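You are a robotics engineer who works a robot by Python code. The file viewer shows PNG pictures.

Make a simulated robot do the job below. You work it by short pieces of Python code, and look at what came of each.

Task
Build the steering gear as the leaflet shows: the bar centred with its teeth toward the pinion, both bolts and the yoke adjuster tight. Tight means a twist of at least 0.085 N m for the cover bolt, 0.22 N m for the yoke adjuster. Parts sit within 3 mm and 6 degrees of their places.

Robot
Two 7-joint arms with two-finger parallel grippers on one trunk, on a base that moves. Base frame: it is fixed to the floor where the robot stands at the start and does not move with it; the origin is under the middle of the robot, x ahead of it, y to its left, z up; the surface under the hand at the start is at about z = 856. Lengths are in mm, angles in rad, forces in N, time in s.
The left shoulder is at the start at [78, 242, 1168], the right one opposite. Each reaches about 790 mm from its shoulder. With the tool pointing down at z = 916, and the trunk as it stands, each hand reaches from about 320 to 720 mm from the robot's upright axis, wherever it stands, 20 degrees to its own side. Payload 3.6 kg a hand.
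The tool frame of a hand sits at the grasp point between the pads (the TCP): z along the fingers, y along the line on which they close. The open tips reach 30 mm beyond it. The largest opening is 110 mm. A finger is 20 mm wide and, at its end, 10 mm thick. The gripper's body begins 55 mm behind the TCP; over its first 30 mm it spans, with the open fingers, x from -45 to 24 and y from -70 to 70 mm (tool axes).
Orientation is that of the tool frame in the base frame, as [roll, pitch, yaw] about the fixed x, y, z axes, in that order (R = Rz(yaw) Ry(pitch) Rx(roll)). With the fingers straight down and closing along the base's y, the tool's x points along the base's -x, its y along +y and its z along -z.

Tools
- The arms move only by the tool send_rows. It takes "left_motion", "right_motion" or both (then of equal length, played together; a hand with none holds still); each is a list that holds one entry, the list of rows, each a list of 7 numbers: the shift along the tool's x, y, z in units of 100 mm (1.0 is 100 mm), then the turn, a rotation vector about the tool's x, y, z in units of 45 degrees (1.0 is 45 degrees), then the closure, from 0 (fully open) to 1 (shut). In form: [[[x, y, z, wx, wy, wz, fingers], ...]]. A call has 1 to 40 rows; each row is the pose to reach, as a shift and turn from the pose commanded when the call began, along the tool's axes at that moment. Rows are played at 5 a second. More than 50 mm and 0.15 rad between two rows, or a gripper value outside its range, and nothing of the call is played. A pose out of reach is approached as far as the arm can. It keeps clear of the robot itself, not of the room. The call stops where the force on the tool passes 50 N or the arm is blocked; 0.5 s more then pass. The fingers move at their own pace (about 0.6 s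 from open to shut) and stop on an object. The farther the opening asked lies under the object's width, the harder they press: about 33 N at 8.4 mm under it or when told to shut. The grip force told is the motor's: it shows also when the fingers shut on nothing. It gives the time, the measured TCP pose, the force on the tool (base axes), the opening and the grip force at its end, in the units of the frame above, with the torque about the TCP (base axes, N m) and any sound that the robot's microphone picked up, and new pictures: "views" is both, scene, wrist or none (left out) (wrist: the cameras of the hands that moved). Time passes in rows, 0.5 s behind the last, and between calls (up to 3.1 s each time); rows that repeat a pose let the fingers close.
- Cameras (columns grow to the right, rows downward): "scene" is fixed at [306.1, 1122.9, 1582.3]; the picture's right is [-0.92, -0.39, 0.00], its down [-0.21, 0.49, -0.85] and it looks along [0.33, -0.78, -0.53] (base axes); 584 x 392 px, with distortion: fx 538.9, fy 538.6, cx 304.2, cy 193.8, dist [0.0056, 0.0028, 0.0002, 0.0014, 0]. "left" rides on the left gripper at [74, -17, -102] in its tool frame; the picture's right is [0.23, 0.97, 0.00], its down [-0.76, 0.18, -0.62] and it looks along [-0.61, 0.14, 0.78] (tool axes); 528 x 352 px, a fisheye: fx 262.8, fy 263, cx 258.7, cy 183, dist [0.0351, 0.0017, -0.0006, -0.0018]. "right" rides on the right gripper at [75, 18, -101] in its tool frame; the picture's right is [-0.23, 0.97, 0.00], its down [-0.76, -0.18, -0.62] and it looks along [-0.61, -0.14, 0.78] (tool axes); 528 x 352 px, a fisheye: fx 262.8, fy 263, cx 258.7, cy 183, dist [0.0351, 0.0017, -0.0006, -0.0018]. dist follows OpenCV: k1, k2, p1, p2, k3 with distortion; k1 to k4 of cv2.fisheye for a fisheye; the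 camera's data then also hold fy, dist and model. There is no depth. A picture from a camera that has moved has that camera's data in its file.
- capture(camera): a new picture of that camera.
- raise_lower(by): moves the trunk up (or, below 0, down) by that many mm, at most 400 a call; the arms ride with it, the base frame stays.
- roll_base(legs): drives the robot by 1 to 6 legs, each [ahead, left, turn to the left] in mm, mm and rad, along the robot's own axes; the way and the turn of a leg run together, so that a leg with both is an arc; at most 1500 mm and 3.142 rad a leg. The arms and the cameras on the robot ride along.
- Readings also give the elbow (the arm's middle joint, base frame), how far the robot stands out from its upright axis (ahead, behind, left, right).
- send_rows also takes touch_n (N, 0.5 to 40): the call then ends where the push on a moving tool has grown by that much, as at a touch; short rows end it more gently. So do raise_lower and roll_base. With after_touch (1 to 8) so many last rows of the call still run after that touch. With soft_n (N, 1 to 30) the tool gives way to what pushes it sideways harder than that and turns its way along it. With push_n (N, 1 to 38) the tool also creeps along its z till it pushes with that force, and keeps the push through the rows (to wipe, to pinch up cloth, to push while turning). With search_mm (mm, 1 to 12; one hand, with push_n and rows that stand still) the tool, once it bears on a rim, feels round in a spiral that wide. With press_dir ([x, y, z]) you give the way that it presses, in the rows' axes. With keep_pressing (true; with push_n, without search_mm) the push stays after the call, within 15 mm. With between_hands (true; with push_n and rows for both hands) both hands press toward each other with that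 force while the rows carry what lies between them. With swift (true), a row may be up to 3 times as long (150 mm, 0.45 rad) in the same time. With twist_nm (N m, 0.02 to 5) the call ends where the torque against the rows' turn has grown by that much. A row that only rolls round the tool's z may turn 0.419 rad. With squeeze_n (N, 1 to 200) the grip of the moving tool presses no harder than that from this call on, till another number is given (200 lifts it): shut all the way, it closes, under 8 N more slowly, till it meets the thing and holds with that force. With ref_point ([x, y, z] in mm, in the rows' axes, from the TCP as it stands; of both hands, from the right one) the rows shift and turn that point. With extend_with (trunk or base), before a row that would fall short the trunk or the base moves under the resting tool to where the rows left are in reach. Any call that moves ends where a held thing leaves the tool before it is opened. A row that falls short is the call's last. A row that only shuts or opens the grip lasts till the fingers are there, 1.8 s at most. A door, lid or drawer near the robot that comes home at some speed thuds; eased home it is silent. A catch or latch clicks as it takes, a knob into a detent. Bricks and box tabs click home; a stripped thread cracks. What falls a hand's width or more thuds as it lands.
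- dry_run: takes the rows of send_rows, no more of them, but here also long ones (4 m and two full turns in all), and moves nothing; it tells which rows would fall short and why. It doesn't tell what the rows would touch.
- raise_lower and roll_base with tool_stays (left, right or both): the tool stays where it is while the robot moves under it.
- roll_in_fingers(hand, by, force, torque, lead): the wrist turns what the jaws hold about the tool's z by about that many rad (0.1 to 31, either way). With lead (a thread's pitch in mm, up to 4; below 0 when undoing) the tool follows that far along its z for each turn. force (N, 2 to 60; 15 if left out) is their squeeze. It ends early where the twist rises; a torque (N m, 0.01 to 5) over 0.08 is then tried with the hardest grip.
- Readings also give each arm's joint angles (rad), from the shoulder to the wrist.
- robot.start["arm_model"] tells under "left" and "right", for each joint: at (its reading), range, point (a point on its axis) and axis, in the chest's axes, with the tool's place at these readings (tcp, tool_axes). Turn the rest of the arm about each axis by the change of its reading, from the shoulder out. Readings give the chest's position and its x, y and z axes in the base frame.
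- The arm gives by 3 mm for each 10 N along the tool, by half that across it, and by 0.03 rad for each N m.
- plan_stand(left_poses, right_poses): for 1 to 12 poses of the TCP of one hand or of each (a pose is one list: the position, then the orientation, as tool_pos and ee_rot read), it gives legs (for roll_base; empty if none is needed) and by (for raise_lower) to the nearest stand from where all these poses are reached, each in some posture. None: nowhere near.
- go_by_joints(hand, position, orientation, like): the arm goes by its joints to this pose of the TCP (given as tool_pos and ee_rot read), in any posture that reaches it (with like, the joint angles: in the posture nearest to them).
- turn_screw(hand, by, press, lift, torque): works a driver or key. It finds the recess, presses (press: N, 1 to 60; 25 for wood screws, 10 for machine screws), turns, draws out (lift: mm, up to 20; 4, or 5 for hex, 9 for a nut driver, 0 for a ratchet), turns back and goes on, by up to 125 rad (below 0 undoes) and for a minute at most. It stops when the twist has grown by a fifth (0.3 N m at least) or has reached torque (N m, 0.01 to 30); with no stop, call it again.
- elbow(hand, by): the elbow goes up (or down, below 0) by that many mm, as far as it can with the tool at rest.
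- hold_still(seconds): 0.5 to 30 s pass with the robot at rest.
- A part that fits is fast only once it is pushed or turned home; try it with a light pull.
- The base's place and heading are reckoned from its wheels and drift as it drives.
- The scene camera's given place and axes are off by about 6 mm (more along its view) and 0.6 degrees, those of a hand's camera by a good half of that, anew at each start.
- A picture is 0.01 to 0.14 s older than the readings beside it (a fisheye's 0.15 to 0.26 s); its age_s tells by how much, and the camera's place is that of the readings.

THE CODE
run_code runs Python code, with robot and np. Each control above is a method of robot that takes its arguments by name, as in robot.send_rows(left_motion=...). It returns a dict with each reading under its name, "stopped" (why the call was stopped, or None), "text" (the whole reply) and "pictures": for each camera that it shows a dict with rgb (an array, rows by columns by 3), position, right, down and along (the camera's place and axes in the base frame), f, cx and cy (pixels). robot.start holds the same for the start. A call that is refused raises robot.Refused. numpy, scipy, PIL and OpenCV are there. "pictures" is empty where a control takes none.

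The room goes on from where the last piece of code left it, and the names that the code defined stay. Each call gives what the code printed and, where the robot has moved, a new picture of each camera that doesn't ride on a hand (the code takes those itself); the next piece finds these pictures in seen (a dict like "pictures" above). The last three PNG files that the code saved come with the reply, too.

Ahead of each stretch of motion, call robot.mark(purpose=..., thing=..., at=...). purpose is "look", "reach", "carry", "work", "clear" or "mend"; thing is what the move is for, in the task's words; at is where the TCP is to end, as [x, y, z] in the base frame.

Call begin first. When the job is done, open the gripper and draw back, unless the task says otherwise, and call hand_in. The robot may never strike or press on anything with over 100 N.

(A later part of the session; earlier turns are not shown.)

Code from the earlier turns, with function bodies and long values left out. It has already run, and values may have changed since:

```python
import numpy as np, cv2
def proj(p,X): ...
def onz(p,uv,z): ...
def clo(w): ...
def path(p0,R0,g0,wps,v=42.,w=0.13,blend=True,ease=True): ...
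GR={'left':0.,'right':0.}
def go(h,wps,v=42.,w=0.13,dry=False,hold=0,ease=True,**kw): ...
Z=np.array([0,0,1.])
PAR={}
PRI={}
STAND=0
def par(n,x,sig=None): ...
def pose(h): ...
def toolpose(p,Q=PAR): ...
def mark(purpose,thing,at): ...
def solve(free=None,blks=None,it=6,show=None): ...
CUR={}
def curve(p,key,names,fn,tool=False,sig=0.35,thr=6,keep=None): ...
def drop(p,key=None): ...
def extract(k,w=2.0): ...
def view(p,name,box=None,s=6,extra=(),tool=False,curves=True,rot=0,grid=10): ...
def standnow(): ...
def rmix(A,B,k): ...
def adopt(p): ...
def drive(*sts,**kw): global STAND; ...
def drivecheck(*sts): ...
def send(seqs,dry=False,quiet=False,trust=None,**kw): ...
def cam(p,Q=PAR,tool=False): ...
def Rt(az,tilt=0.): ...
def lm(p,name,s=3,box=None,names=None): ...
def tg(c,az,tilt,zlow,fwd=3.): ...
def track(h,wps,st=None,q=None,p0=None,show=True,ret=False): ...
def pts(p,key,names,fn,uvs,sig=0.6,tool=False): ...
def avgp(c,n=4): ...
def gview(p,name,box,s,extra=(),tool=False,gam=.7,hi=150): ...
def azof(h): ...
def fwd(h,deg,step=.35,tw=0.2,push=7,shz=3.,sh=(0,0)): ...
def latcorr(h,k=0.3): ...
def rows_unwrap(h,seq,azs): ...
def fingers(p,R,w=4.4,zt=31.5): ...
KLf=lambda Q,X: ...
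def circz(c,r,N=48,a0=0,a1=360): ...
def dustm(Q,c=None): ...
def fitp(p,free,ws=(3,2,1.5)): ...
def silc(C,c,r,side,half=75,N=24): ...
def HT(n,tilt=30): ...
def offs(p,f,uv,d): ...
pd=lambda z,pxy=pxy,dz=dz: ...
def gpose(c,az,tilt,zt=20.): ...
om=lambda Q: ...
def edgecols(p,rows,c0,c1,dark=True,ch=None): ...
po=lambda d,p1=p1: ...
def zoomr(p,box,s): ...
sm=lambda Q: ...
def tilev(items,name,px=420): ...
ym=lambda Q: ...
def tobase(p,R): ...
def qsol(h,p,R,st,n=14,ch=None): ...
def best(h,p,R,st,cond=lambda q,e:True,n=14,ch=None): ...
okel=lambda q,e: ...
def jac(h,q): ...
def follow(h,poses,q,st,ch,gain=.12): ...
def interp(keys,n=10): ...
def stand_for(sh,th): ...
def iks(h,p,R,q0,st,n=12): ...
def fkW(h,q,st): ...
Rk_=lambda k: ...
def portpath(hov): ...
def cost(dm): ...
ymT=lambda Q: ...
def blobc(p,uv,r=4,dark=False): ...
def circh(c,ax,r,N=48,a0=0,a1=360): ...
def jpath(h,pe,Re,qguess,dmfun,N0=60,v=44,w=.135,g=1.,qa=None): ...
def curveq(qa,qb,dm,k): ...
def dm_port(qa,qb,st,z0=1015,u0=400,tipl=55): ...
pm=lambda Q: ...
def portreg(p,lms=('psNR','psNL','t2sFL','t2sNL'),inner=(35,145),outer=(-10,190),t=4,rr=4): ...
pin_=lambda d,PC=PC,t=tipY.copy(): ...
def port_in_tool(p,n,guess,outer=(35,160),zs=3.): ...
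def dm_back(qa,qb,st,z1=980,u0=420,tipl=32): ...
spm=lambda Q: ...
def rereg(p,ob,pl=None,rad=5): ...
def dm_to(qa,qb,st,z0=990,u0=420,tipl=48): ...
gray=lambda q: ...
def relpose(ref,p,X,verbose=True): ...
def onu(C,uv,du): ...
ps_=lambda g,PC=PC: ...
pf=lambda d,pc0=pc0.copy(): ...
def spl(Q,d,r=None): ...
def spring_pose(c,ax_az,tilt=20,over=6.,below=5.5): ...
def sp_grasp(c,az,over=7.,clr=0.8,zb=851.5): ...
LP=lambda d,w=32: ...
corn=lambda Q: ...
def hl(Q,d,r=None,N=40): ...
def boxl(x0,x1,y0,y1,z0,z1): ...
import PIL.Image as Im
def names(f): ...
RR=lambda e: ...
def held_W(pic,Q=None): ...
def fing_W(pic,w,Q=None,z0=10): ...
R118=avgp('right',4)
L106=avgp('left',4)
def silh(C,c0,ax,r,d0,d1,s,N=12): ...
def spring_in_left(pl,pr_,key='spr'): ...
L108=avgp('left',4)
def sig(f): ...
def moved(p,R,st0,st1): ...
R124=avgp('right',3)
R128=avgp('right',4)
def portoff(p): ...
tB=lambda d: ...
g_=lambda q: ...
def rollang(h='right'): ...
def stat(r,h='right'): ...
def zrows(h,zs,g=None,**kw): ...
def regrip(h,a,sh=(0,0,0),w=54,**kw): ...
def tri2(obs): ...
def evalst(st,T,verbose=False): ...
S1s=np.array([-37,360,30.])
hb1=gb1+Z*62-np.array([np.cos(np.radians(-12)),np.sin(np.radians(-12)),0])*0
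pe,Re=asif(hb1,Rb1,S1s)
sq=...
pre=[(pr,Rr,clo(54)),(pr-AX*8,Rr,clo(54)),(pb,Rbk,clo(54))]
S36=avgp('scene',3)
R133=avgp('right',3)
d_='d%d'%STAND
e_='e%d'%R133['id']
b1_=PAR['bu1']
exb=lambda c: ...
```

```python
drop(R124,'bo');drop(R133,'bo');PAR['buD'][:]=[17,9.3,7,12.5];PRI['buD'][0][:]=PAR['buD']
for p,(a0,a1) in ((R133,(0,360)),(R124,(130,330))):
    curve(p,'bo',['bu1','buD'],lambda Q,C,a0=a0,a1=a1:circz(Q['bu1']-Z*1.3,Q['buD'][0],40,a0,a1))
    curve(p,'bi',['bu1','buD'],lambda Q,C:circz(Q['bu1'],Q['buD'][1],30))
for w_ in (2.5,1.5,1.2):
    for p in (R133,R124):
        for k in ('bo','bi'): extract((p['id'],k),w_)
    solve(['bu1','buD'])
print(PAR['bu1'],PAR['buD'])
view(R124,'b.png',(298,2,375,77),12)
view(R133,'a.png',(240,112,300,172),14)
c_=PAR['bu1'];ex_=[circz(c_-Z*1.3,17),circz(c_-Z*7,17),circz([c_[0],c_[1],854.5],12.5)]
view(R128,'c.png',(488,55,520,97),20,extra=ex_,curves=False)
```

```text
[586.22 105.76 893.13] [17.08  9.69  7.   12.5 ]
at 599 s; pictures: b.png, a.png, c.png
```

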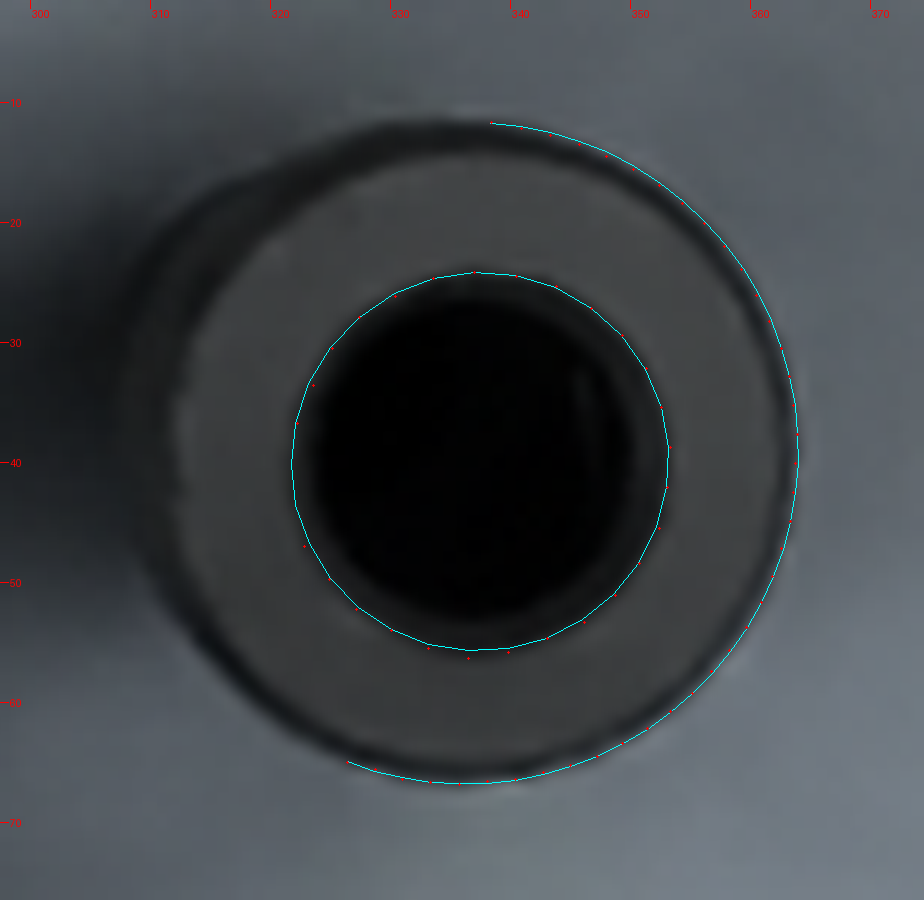

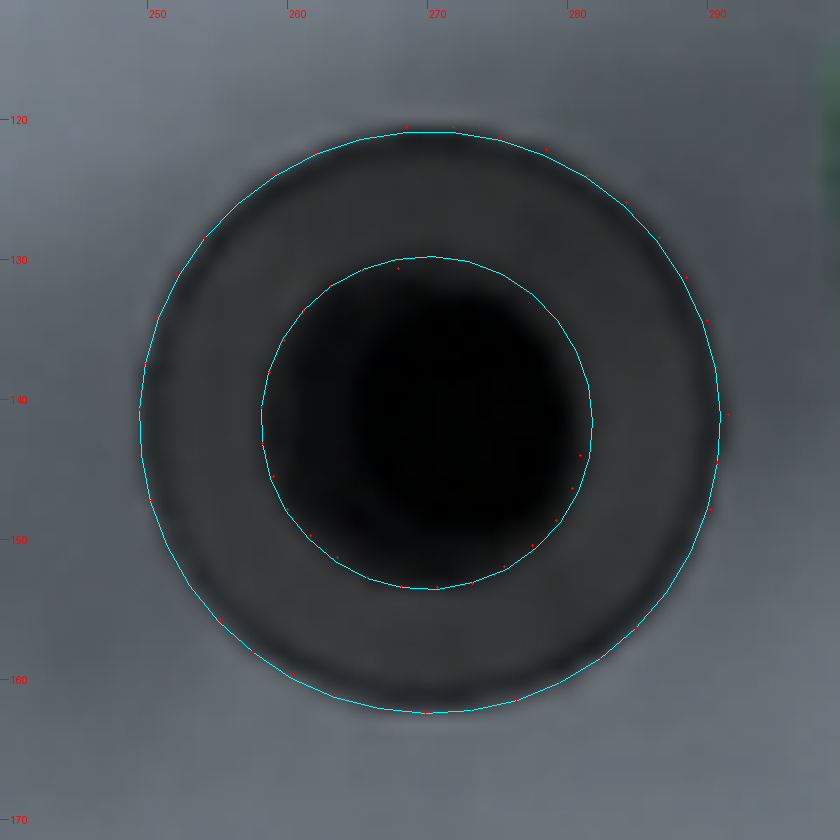

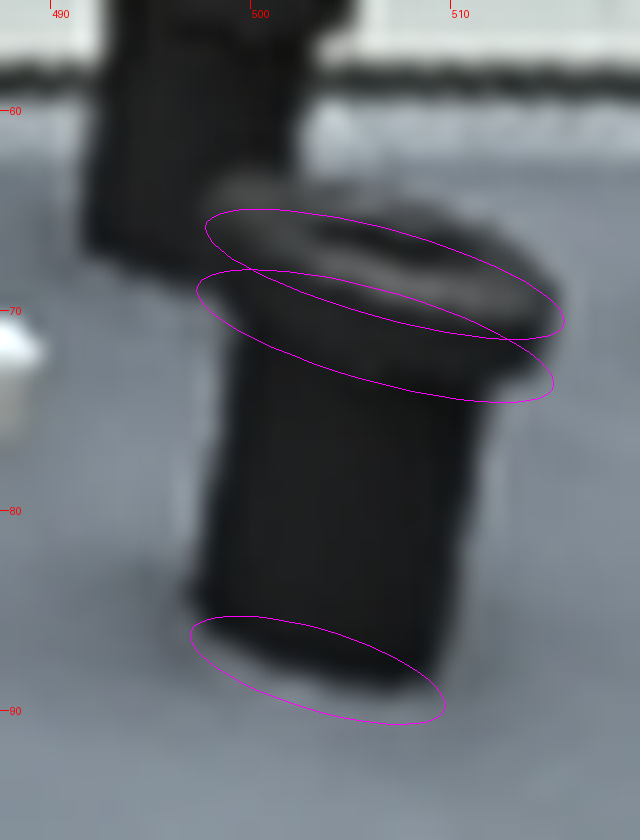

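```python
adopt(R133)
gb1,Rb1=tg(PAR['bu1'],-12,30,886.0,2.)
mark('reach','mounting bush',gb1)
pr,Rr=pose('right')
sr=path(pr,Rr,GR['right'],[(gb1+Z*20,Rb1,clo(46)),(gb1,Rb1,clo(46))],v=16)
sr+=[sr[-1],(gb1,Rb1,1.0)]
r=send({'right':sr})
R134=avgp('right',4)
par('hU',np.r_[Rb1.T@(PAR['bu1']-gb1),0,0],[2,1,2,.01,.01]);fU=HT('hU',30);print(PAR['hU'])
gview(R134,'a.png',(210,95,315,195),9,extra=[fU(PAR,1.3,17.08),fU(PAR,0,9.69),fU(PAR,38.6,8.2)],tool=True,gam=.6,hi=130)
```

```text
[right] read [577.08 106.23 915.51] est [577.9  107.38 916.59] miss [-0.95 -1.25 -1.2 ] [-0.26  0.07 -0.04] F [-0.08 -0.45  0.82]
t 600.9 stopped: None
  right F [ 0.1  -0.82  1.  ] T [-0.08 -0.05 -0.01] w 32.0 gf 32.8 q [ 1.03  1.68 -1.21  2.1   1.26 -1.29 -1.38]
[-4.5  -0.   24.63  0.    0.  ]
at 601 s; pictures: scene, a.png
```

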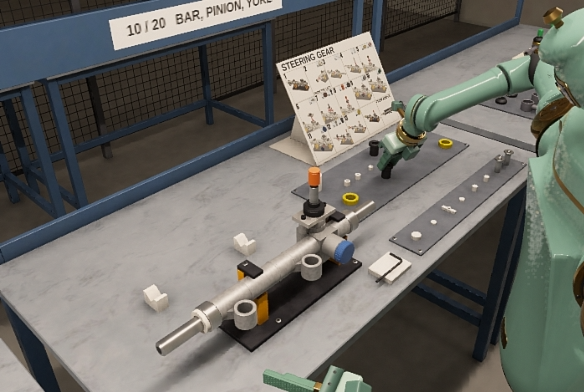

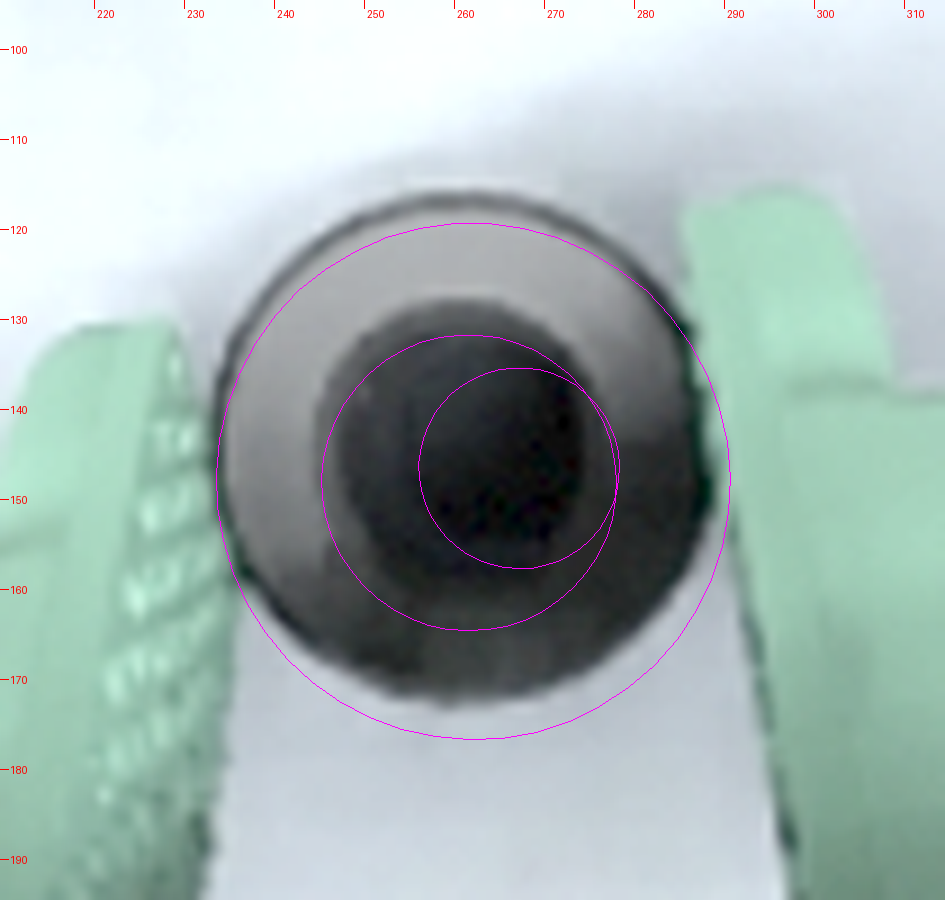

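```python
def fitheld(p,n,f,ro,ri,do=1.3,ws=(5,3,1.5,1.2),arcs=((-65,65),(115,245))):
    for i_,(a0,a1) in enumerate(arcs): curve(p,'ho%d'%i_,[n],lambda Q,C,a0=a0,a1=a1:f(Q,do,ro,24,a0,a1),tool=True)
    if ri: curve(p,'hi',[n],lambda Q,C:f(Q,0,ri,20,-100,100),tool=True)
    for w_ in ws:
        for k in [k for k in CUR if k[0]==p['id'] and k[1][0]=='h']: extract(k,w_)
        solve([n])
    print(n,PAR[n])
PAR['hU'][:3]=[-3.4,-.3,27.1];PRI['hU'][0][:3]=PAR['hU'][:3]
fitheld(R134,'hU',fU,17.08,9.69,ws=(2,1.5,1.2))
view(R134,'a.png',(215,100,310,190),9,tool=True)
print(PAR['reye1'])
# eye 1 from the two pictures taken at the port
par('ey1',PAR['eye1'].copy(),[2,2,1.5]);par('eyD',[18.,13.,16.7,14.3],[.7,.5,.7,.7])
e1_=PAR['ey1'];exe=lambda c:[circz(c,14.3),circz(c,17.2),circz(c-Z*1.3,13),circz(c-Z*1.3,18.5),circz(c-Z*32,18.5)]
view(R118,'b.png',(80,70,175,155),10,extra=exe(e1_),curves=False)
view(L106,'c.png',(105,45,175,115),12,extra=exe(e1_),curves=False)
```

```text
hU [-2.64 -0.24 26.09  0.   -0.  ]
[18.24 13.03]
at 601 s; pictures: a.png, b.png, c.png
```

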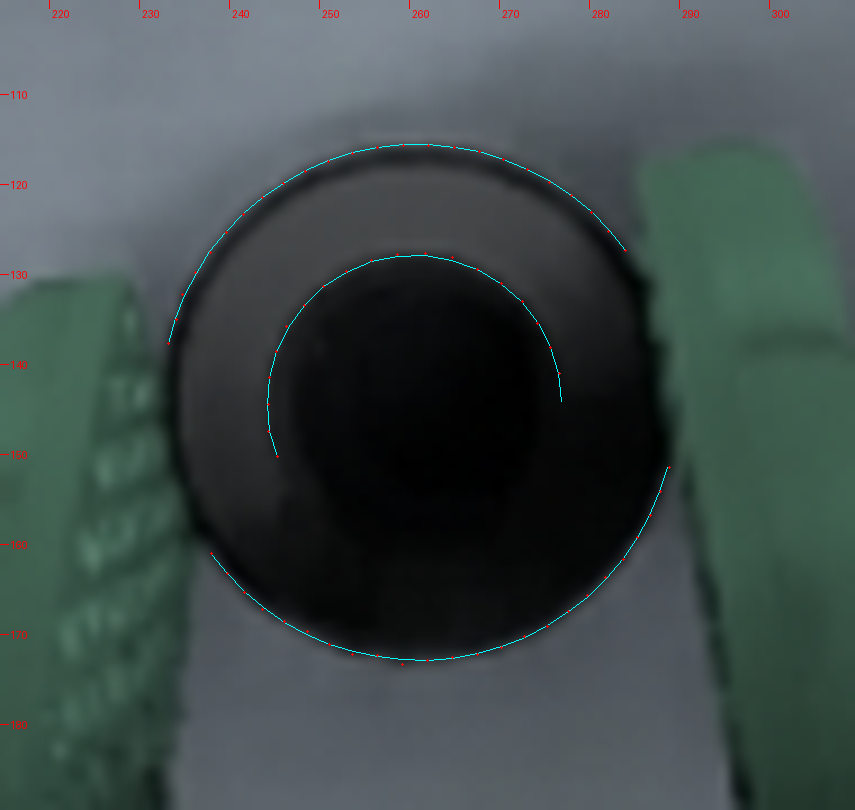

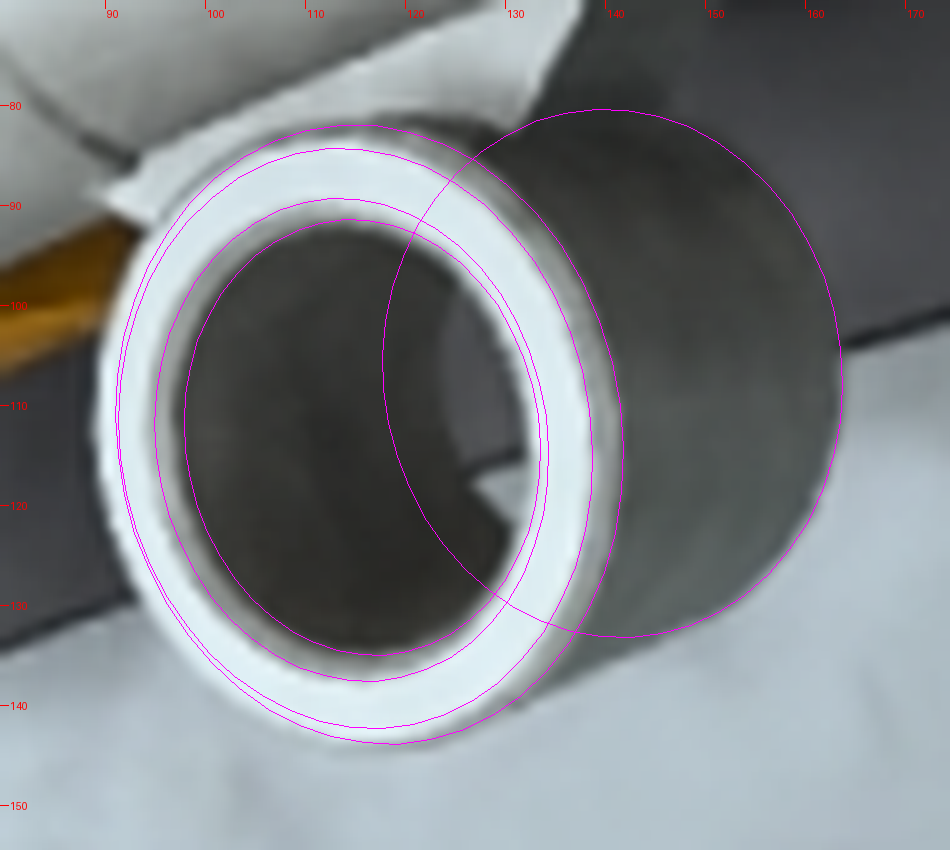

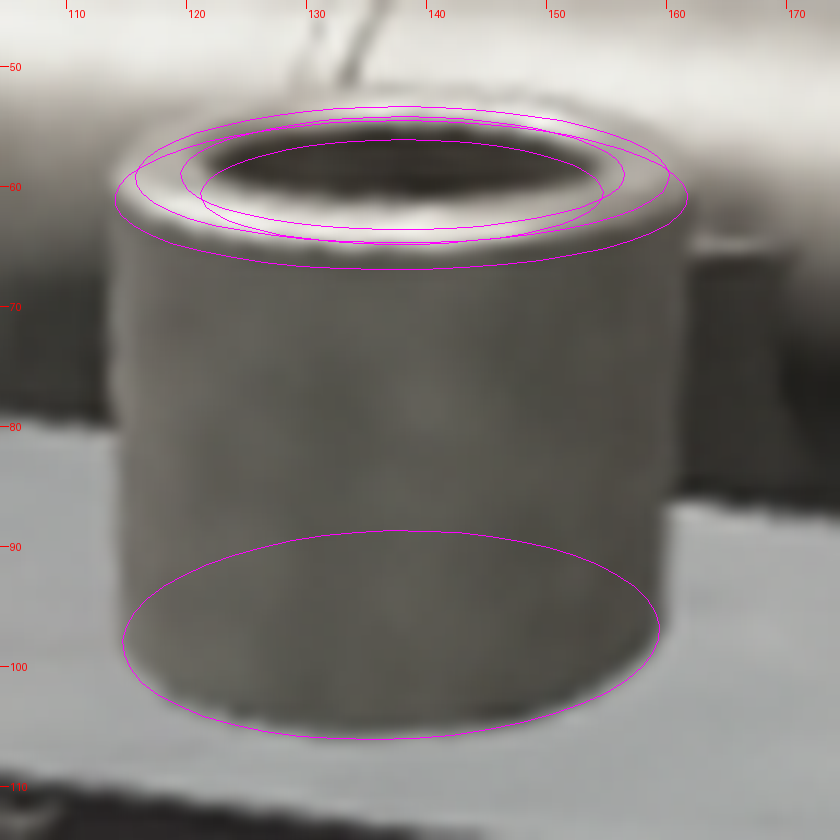

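```python
PAR['eyD'][:]=[19,12.7,17.7,14.1];PRI['eyD'][0][:]=PAR['eyD'];PAR['ey1'][2]=961;PRI['ey1'][0][2]=961
curve(R118,'eo',['ey1','eyD'],lambda Q,C:circz(Q['ey1']-Z*1.3,Q['eyD'][0],24,80,200))
curve(R118,'ei',['ey1','eyD'],lambda Q,C:circz(Q['ey1']-Z*1.4,Q['eyD'][1],24,40,200))
curve(R118,'ej',['ey1','eyD'],lambda Q,C:circz(Q['ey1']-Z*1.4,Q['eyD'][1],12,250,330))
curve(R118,'et',['ey1','eyD'],lambda Q,C:circz(Q['ey1'],Q['eyD'][2],16,230,350))
curve(L106,'ei',['ey1','eyD'],lambda Q,C:circz(Q['ey1']-Z*1.4,Q['eyD'][1],16,-30,70))
curve(L106,'et',['ey1','eyD'],lambda Q,C:circz(Q['ey1']-Z*1.3,Q['eyD'][0],16,140,260))
for w_ in (2,1.5,1.2):
    for k in [k for k in CUR if k[0] in (R118['id'],L106['id']) and k[1][0]=='e']: extract(k,w_)
    solve(['ey1','eyD'])
print(PAR['ey1'],PAR['eyD'])
view(R118,'b.png',(80,70,175,155),9)
RE1=Rt(12,30);e12=np.array([np.cos(np.radians(12)),np.sin(np.radians(12)),0])
def tpose(c,R,f,d): return np.array(c,float)-R@f(PAR,d)
hE1=tpose(PAR['ey1']-e12*32+Z*14,RE1,fU,38.6)
pr,Rr=pose('right')
wr=[(pr+Z*30+[-5,3,0],Rr,None),(np.array([490,215,1025.]),Rt(-5,30),None),(np.array([385,370,1052.]),Rt(3,30),None),(np.array([356,500,1052.]),Rt(9,30),None),(hE1,RE1,None)]
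print(hE1);track('right',[(w_[0],w_[1],0) for w_ in wr])
go('right',wr,v=46,hold=1,dry=True)
```

```text
[409.03 597.89 961.34] [18.36 12.91 17.79 14.1 ]
[ 367.25  588.77 1037.86]
[573. 110. 947.] margin (0.38, 4, 0.0) q [ 0.89  1.73 -1.    2.14  1.37 -1.33 -1.38] elbow [ 302.  -82. 1195.] (108, 'palm', 'bench')
[ 490.  215. 1025.] margin (0.03, 4, 0.0) q [ 0.66  1.5  -0.36  2.48  1.82 -2.08 -0.94] elbow [ 340.  -58. 1149.] (119, 'palm', 'bar')
[ 385.  370. 1052.] margin (0.0, 4, 0.01) q [ 1.81  0.81 -1.41  2.51  2.37 -2.55  0.01] elbow [ 456.  129. 1188.] (112, 'palm', 'bar')
[ 356.  500. 1052.] margin (0.02, 4, 0.0) q [ 2.04  0.37 -1.66  2.22  2.13 -2.15 -0.21] elbow [ 442.  261. 1252.] (109, 'cam', 'pinion')
[ 367.  589. 1038.] margin (0.37, 4, 0.0) q [ 1.99  0.17 -1.69  1.88  1.99 -2.03 -0.44] elbow [ 423.  323. 1239.] (90, 'palm', 'pinion')
right hand would fall short: row 6, 7, 8, 9, 10, 11 (row 6: joint 4 at its end (1 is at the shoulder); short by 39.0 mm and 0.035 rad; another posture of the arm reaches the last pose; with extend_with the robot looks for a place from which the rows are in reach)
at 601 s; pictures: scene, b.png
```

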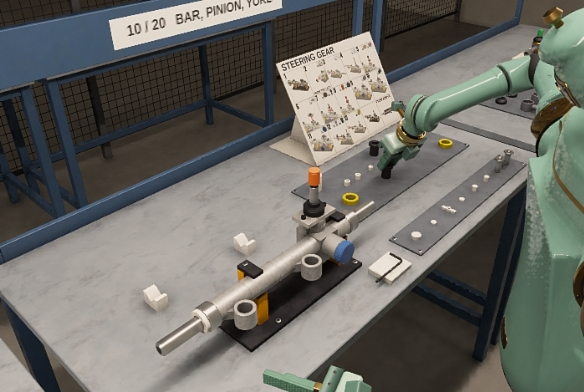

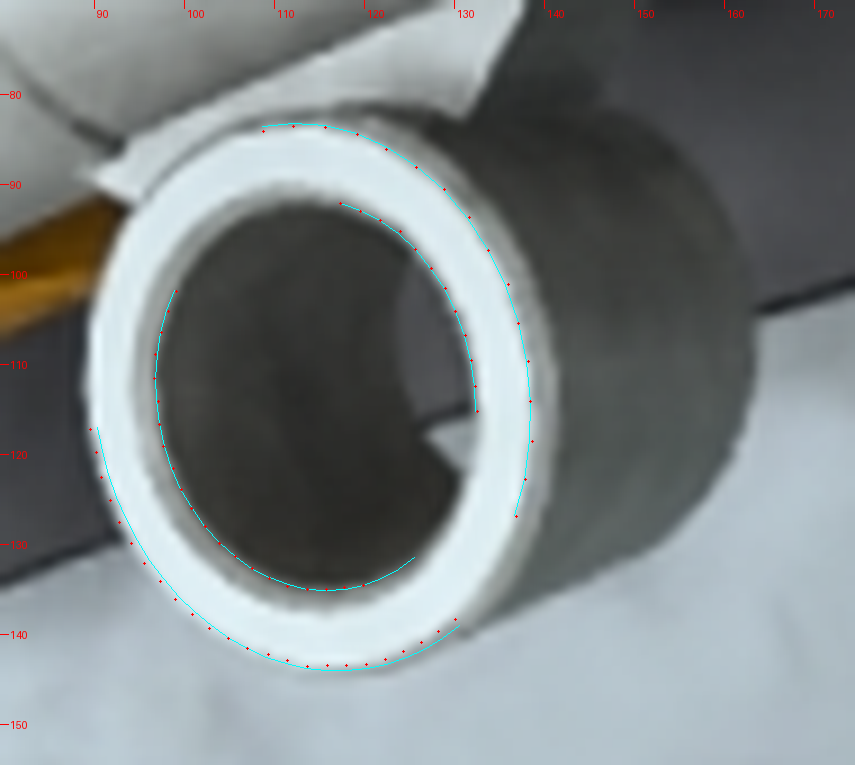

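```python
wr=[(pr+Z*32+[-2,3,0],Rt(-12,27),None),(np.array([535,225,1020.]),Rt(-12,12),None),(np.array([445,385,1048.]),Rt(-8,8),None),(np.array([385,510,1050.]),Rt(3,19),None),(hE1,RE1,None)]
track('right',[(w_[0],w_[1],0) for w_ in wr])
sr=path(pr,Rr,1.0,wr,v=46)
def partclear(seq,f,L,r):
    # rough least distance of the held part, fingertips and camera from the gear
    obs=[([471,523,1000],[471,523,1085],13),([471,523,1000],[471,523,1015],24),([452,349,945],[447,899,945],13),([453,429,945],[448,820,945],23),([385,523,945],[450,523,945],22),([430,468,965],[478,468,965],14),([428,698,965],[476,698,965],14),([455,490,995],[455,558,995],12),([409,598,935],[409,598,945],19),([407,762,935],[407,762,945],19)]
    out=[]
    for p,R,g in seq:
        P_=[(p+R@f(PAR,d_),r) for d_ in (0,L/2,L-r/2)]+[(p+R@[75,18,-101],28)]+[(p+R@[0,y_,-70],28) for y_ in(-50,0,50)]+[(p+R@[0,y_,z_],12) for y_ in(-25,25) for z_ in(-30,0,22)]
        m_=(999,)
        for x_,r_ in P_:
            for i_,(a_,b_,ro_) in enumerate(obs):
                a_=np.array(a_,float);b_=np.array(b_,float);t_=np.clip((x_-a_)@(b_-a_)/((b_-a_)@(b_-a_)),0,1);m_=min(m_,(round(float(np.linalg.norm(x_-a_-t_*(b_-a_))-r_-ro_)),i_))
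        out.append(m_)
    return out
print(partclear(sr,fU,38.6,15))
go('right',wr,v=46,hold=1,dry=True)
```

```text
[576. 110. 949.] margin (0.42, 4, 0.0) q [ 0.9   1.71 -0.98  2.09  1.46 -1.37 -1.44] elbow [ 305.  -80. 1191.] (110, 'palm', 'bench')
[ 535.  225. 1020.] margin (0.39, 4, 0.0) q [ 1.23  1.34 -0.86  2.09  2.16 -2.23 -0.94] elbow [ 378.  -22. 1136.] (137, 'palm', 'bar')
[ 445.  385. 1048.] margin (0.36, 4, 0.0) q [ 1.96  0.9  -1.58  2.13  2.34 -2.07 -0.55] elbow [ 446.  102. 1212.] (56, 'palm', 'pinion')
[ 385.  510. 1050.] margin (0.38, 4, 0.0) q [ 2.04  0.42 -1.67  2.03  2.19 -1.99 -0.42] elbow [ 446.  245. 1250.] (40, 'palm', 'pinion')
[ 367.  589. 1038.] margin (0.53, 4, 0.0) q [ 1.99  0.17 -1.69  1.88  1.99 -2.03 -0.44] elbow [ 423.  323. 1239.] (71, 'cam', 'pinion')
[(177, 2), (163, 2), (146, 2), (136, 2), (98, 2), (58, 2), (24, 2), (14, 2), (24, 2), (19, 5), (11, 5), (14, 4), (13, 4), (20, 8), (16, 8)]
every row is in reach
at 601 s; pictures: scene
```

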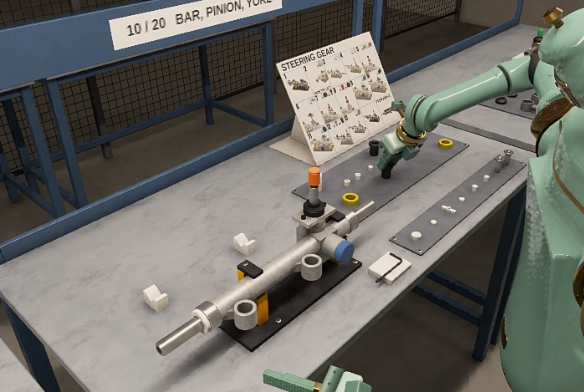

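```python
wr=[(pr+Z*32+[-2,3,0],Rt(-12,27),None),(np.array([535,225,1035.]),Rt(-12,12),None),(np.array([445,385,1062.]),Rt(-8,8),None),(np.array([383,510,1062.]),Rt(3,19),None),(hE1,RE1,None)]
sr=path(pr,Rr,1.0,wr,v=46);print(partclear(sr,fU,38.6,15))
rr=go('right',wr,v=46,hold=1,dry=True)
assert 'every row' in rr['text']
mark('carry','mounting bush',tpose(PAR['ey1'],RE1,fU,7.5))
r=go('right',wr,v=46,hold=1)
R135=avgp('right',4)
lm(R135,'a.png',2)
exe=lambda c:[circz(c,17.79),circz(c-Z*1.4,12.91)]
view(R135,'b.png',(205,60,315,185),8,extra=exe(PAR['ey1']),curves=False)
gview(R135,'c.png',(215,100,310,190),9,extra=[fU(PAR,1.3,17.08),fU(PAR,0,9.69),fU(PAR,38.6,8.2)],tool=True,gam=.6,hi=200)
```

```text
[(177, 2), (164, 2), (152, 2), (142, 2), (106, 2), (68, 2), (37, 2), (28, 2), (37, 2), (29, 5), (21, 5), (26, 4), (19, 4), (22, 8), (16, 8)]
every row is in reach
  [right] read [ 366.19  588.07 1038.75] est [ 366.93  588.56 1038.13] miss [-1.09 -0.66  0.9 ] [0.28 0.07 0.4 ] F [ 0.01 -0.32 -0.2 ]
t 604.6 stopped: None
  right F [ 0.01 -0.32 -0.2 ] T [ 0.01 -0.01  0.01] w 32.0 gf 33.1 q [ 1.74  0.17 -1.45  1.89  2.06 -2.44 -0.27]
at 605 s; pictures: scene, a.png, b.png, c.png
```

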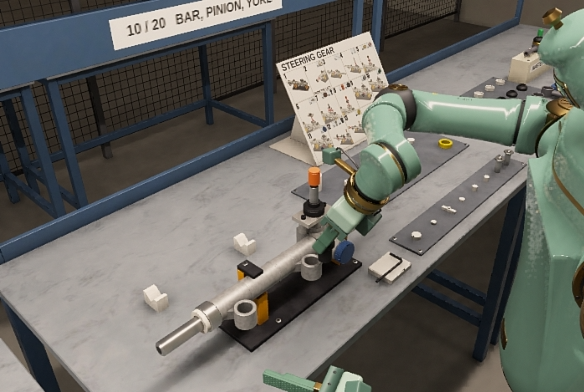

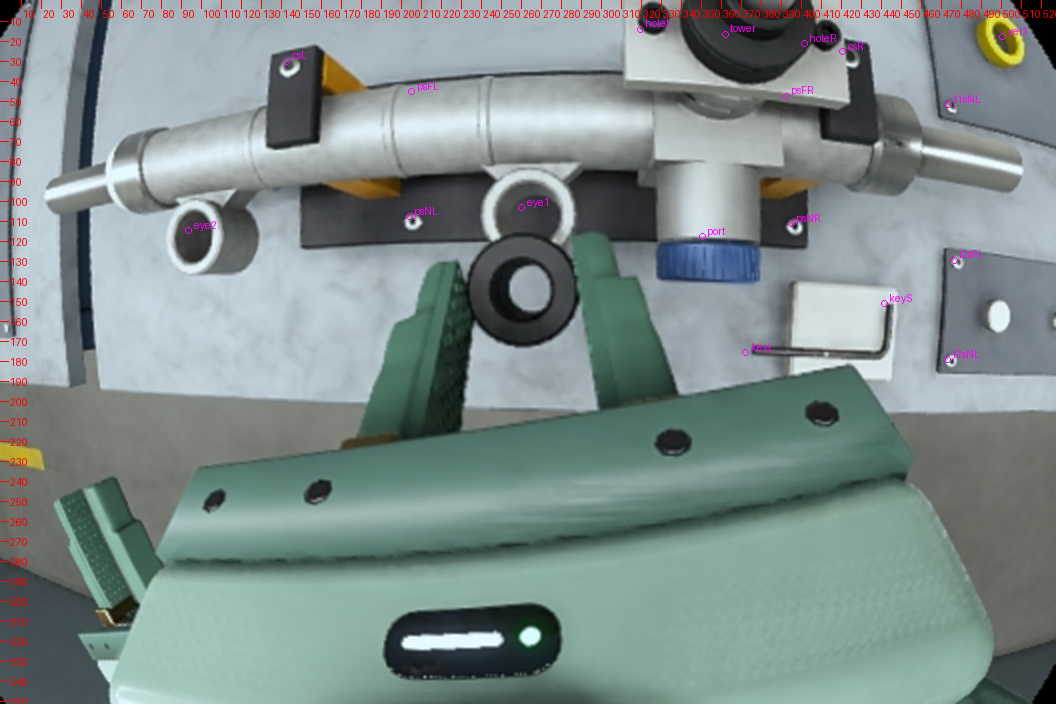

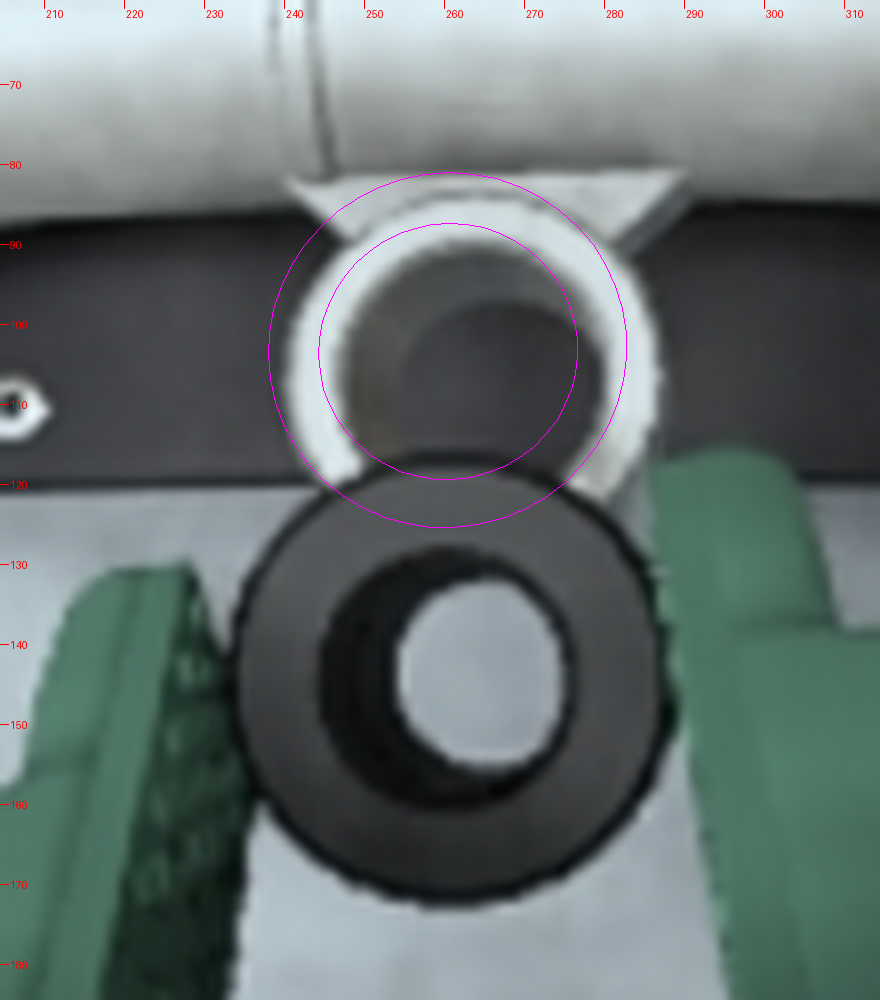

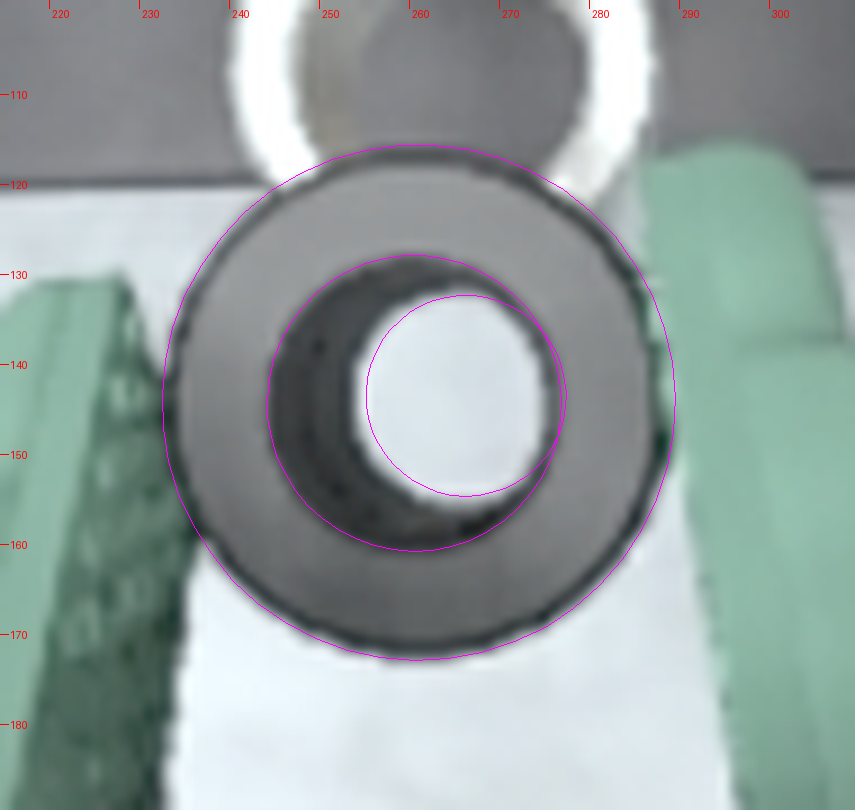

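```python
def regpic(p,names_,rad=5,sig_=.7,pri=(4,4,3,10,10,10)):
    e_='e%d'%p['id'];PRI[e_][1][:]=pri;uv_={}
    for n_,u_ in names_.items(): uv_[n_]=blobc(p,u_,rad)
    pts(p,'reg',[],lambda Q,ns=list(uv_):[Q[n_][:3] for n_ in ns],list(uv_.values()),sig_);solve([e_])
    print(PAR[e_],(np.array(list(uv_.values()))-proj(cam(p,PAR,False),np.array([PAR[n_][:3] for n_ in uv_]))).round(1).tolist());return e_
e_=regpic(R135,{'psNL':(206,111),'psNR':(397,113),'t2sFL':(478.5,130.5),'t2sNL':(475.5,180.5),'t1sNL':(475.5,53)})
pts(R135,'eyc',['ey1'],lambda Q:[Q['ey1']],[(263.7,106.3)],.7);solve([e_]);drop(R135,'eyc')
curve(R135,'ei',['ey1','eyD'],lambda Q,C:circz(Q['ey1']-Z*1.4,Q['eyD'][1],24,-30,110))
curve(R135,'eo',['ey1','eyD'],lambda Q,C:circz(Q['ey1']-Z*1.3,18.5,12,65,125))
curve(R135,'ep',['ey1','eyD'],lambda Q,C:circz(Q['ey1']-Z*1.0,18.5,12,-100,-50))
curve(R135,'ej',['ey1','eyD'],lambda Q,C:circz(Q['ey1']-Z*.7,13.4,12,-110,-50))
fitp(R135,[e_],ws=(2,1.5,1.2))
par('bbR',[8.7],[.5]);PRI['hU'][1][3:]=40
curve(R135,'hb',['hU','bbR'],lambda Q,C:fU(Q,37.4,Q['bbR'][0],24,-175,5),tool=True)
for i_,(a0,a1) in enumerate(((-65,65),(115,245))): curve(R135,'ho%d'%i_,['hU'],lambda Q,C,a0=a0,a1=a1:fU(Q,1.3,17.08,24,a0,a1),tool=True)
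for w_ in (2,1.5):
    for k in ('hb','ho0','ho1'): extract((R135['id'],k),w_)
    solve(['hU','bbR'])
print(PAR['hU'],PAR['bbR'])
view(R135,'b.png',(225,75,300,180),9,extra=[],curves=True)
p_,R_=toolpose(R135,PAR);print(p_+R_@fU(PAR,38.6)-PAR['ey1'],R_@(fU(PAR,1)-fU(PAR,0)))
```

```text
[ 2.48  3.01 -0.2   0.36 -3.54 -4.32] [[-0.3, 0.1], [-0.0, 0.3], [-0.0, -0.2], [0.3, -0.8], [0.2, 0.7]]
{'e539': array([ 1.14,  2.19, -0.17,  2.94, -8.73, -2.88])}
[-2.73 -0.24 26.19 10.31 -1.61] [8.49]
[-30.16  -3.92  14.07] [ 0.    0.02 -1.  ]
at 605 s; pictures: b.png
```

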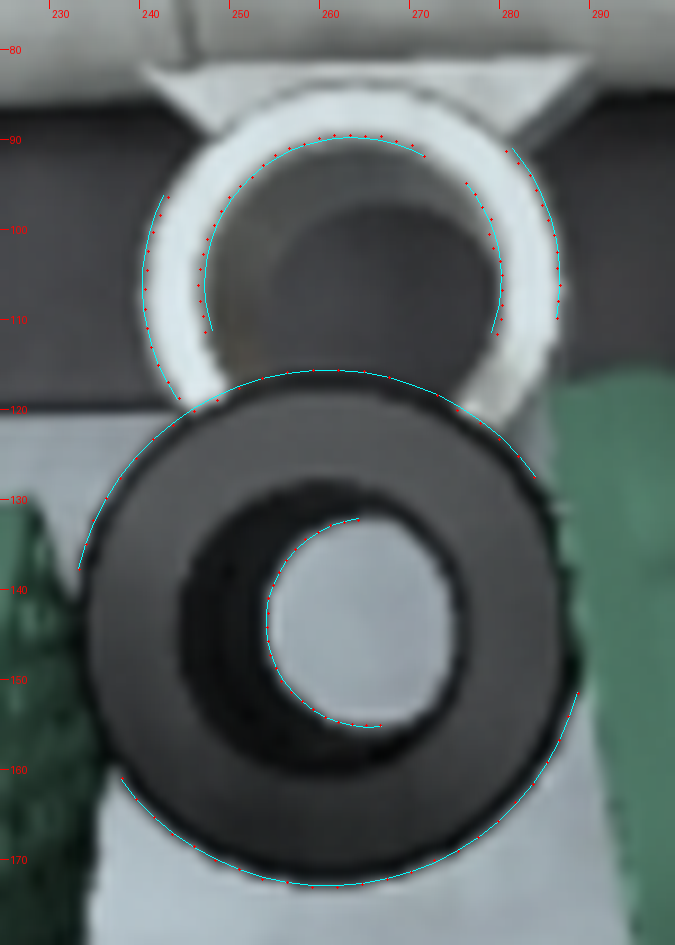

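```python
adopt(R135);pr,Rr=pose('right')
PAR['hU'][3]=5
def downrows(c,R,f,L,zs): return [(tpose(np.array(c)+Z*z_,R,f,L),R,1.0) for z_ in zs]
t0=tpose(PAR['ey1']+Z*8,RE1,fU,38.6)
sr=[(pr+(t0-pr)*k_,rmix(Rr,RE1,k_),1.0) for k_ in (.25,.6,.9,1)]
r=send({'right':sr})
sr=downrows(PAR['ey1'],RE1,fU,38.6,[4.5,2,0,-2,-4,-7,-11.5,-16,-20.5,-24.5,-28,-30.5,-32.5,-34.5])
r=send({'right':sr},touch_n=5)
print([l for l in r['text'].split('\n') if 'sound' in l or 'heard' in l])
R136=avgp('right',4);S37=avgp('scene',3)
p_,R_=pose('right');print(p_+R_@fU(PAR,38.6)-PAR['ey1'])
gview(R136,'a.png',(200,70,325,195),8,tool=False,gam=.7,hi=220)
Im.fromarray(cv2.resize(S37['rgb'][230:295,285:350],None,fx=12,fy=12,interpolation=cv2.INTER_CUBIC)).save('c.png')
```

```text
[right] read [ 396.78  590.83 1031.66] est [ 398.49  594.8  1031.95] miss [-2.05 -4.36 -0.32] [0.08 0.32 0.25] F [-0.14 -0.48  0.  ]
t 605.7 stopped: None
  right F [-0.14 -0.48  0.  ] T [-0.02  0.03  0.01] w 32.0 gf 33.2 q [ 1.67  0.2  -1.4   1.83  1.97 -2.44 -0.4 ]
  [right] read [ 396.85  592.5  1020.76] est [ 398.68  595.25 1020.76] miss [-1.93 -2.63 31.28] [0.01 0.37 0.22] F [-1.27 -0.59  1.4 ]
t 607.7 stopped: stopped in row 7 (right hand): the force on the tool changed by as much as was asked; the commanded pose now lies on the row's line, as far along as the tool got
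  right F [-1.27 -0.59  1.4 ] T [-0.06  0.03  0.05] w 32.0 gf 33.3 q [ 1.64  0.2  -1.41  1.82  1.93 -2.42 -0.41]
[]
[ 0.    0.   -3.23]
at 608 s; pictures: scene, a.png, c.png
```

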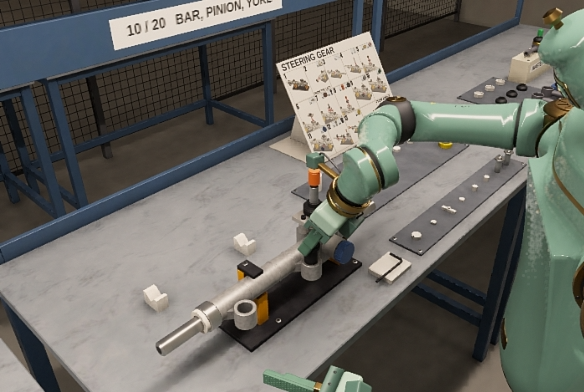

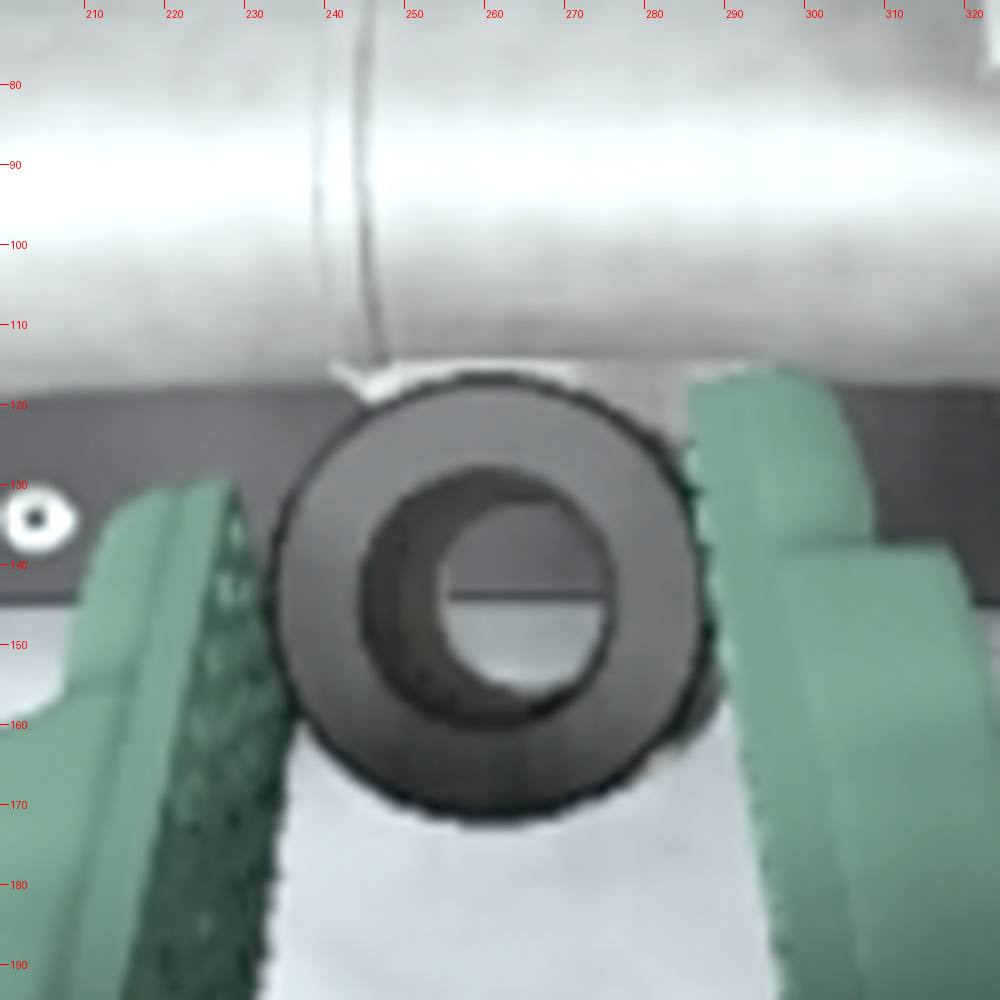

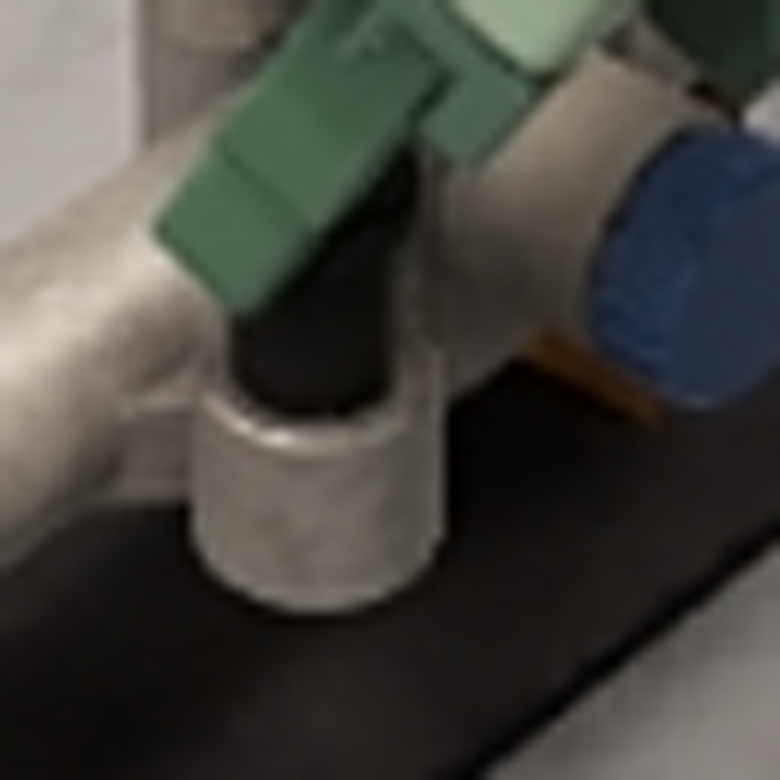

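```python
lm(R136,'a.png',2,names=['psNL','psNR','t2sFL','t2sNL','t1sNL','csL','eye2','eye1'])
C5=cam(R135,PAR,False)
feat={'web':((240.5,82.3),957),'psNL':((206,111),861),'psNR':((397,113),861),'eye2':((97,118),961),'t2sFL':((478.5,130.5),856),'t2sNL':((475.5,180.5),856),'clampc':((133.5,73),976),'clampd':((158.5,71),976),'bluec':((328.5,139),945),'blued':((379,140),945),'blk':((327,81),967),'blk2':((390.5,82),967),'plate':((151,123),859),'key':((443.5,173),868)}
XF=np.array([np.ravel(onz(C5,u_,z_)) for u_,z_ in feat.values()])
relpose(R135,R136,XF)
p_,R_=toolpose(R136,PAR);print(p_+R_@fU(PAR,38.6)-PAR['ey1'],p_+R_@fU(PAR,0)-PAR['ey1'])
view(R136,'b.png',(215,100,310,190),9,extra=[fU(PAR,1.3,17.08),fU(PAR,37.4,8.49)],tool=True,curves=False)
```

```text
[-0.67  1.02 -0.95 -1.67 -5.73  1.83] [ 46.9   0.1   0.2 214.3   0.2   0.3   0.3   0.9   1.7   3.4   0.5   0.7   0.2   0.4]
[-0.31  0.94 -4.12] [-0.43  0.83 34.48]
at 608 s; pictures: a.png, b.png
```

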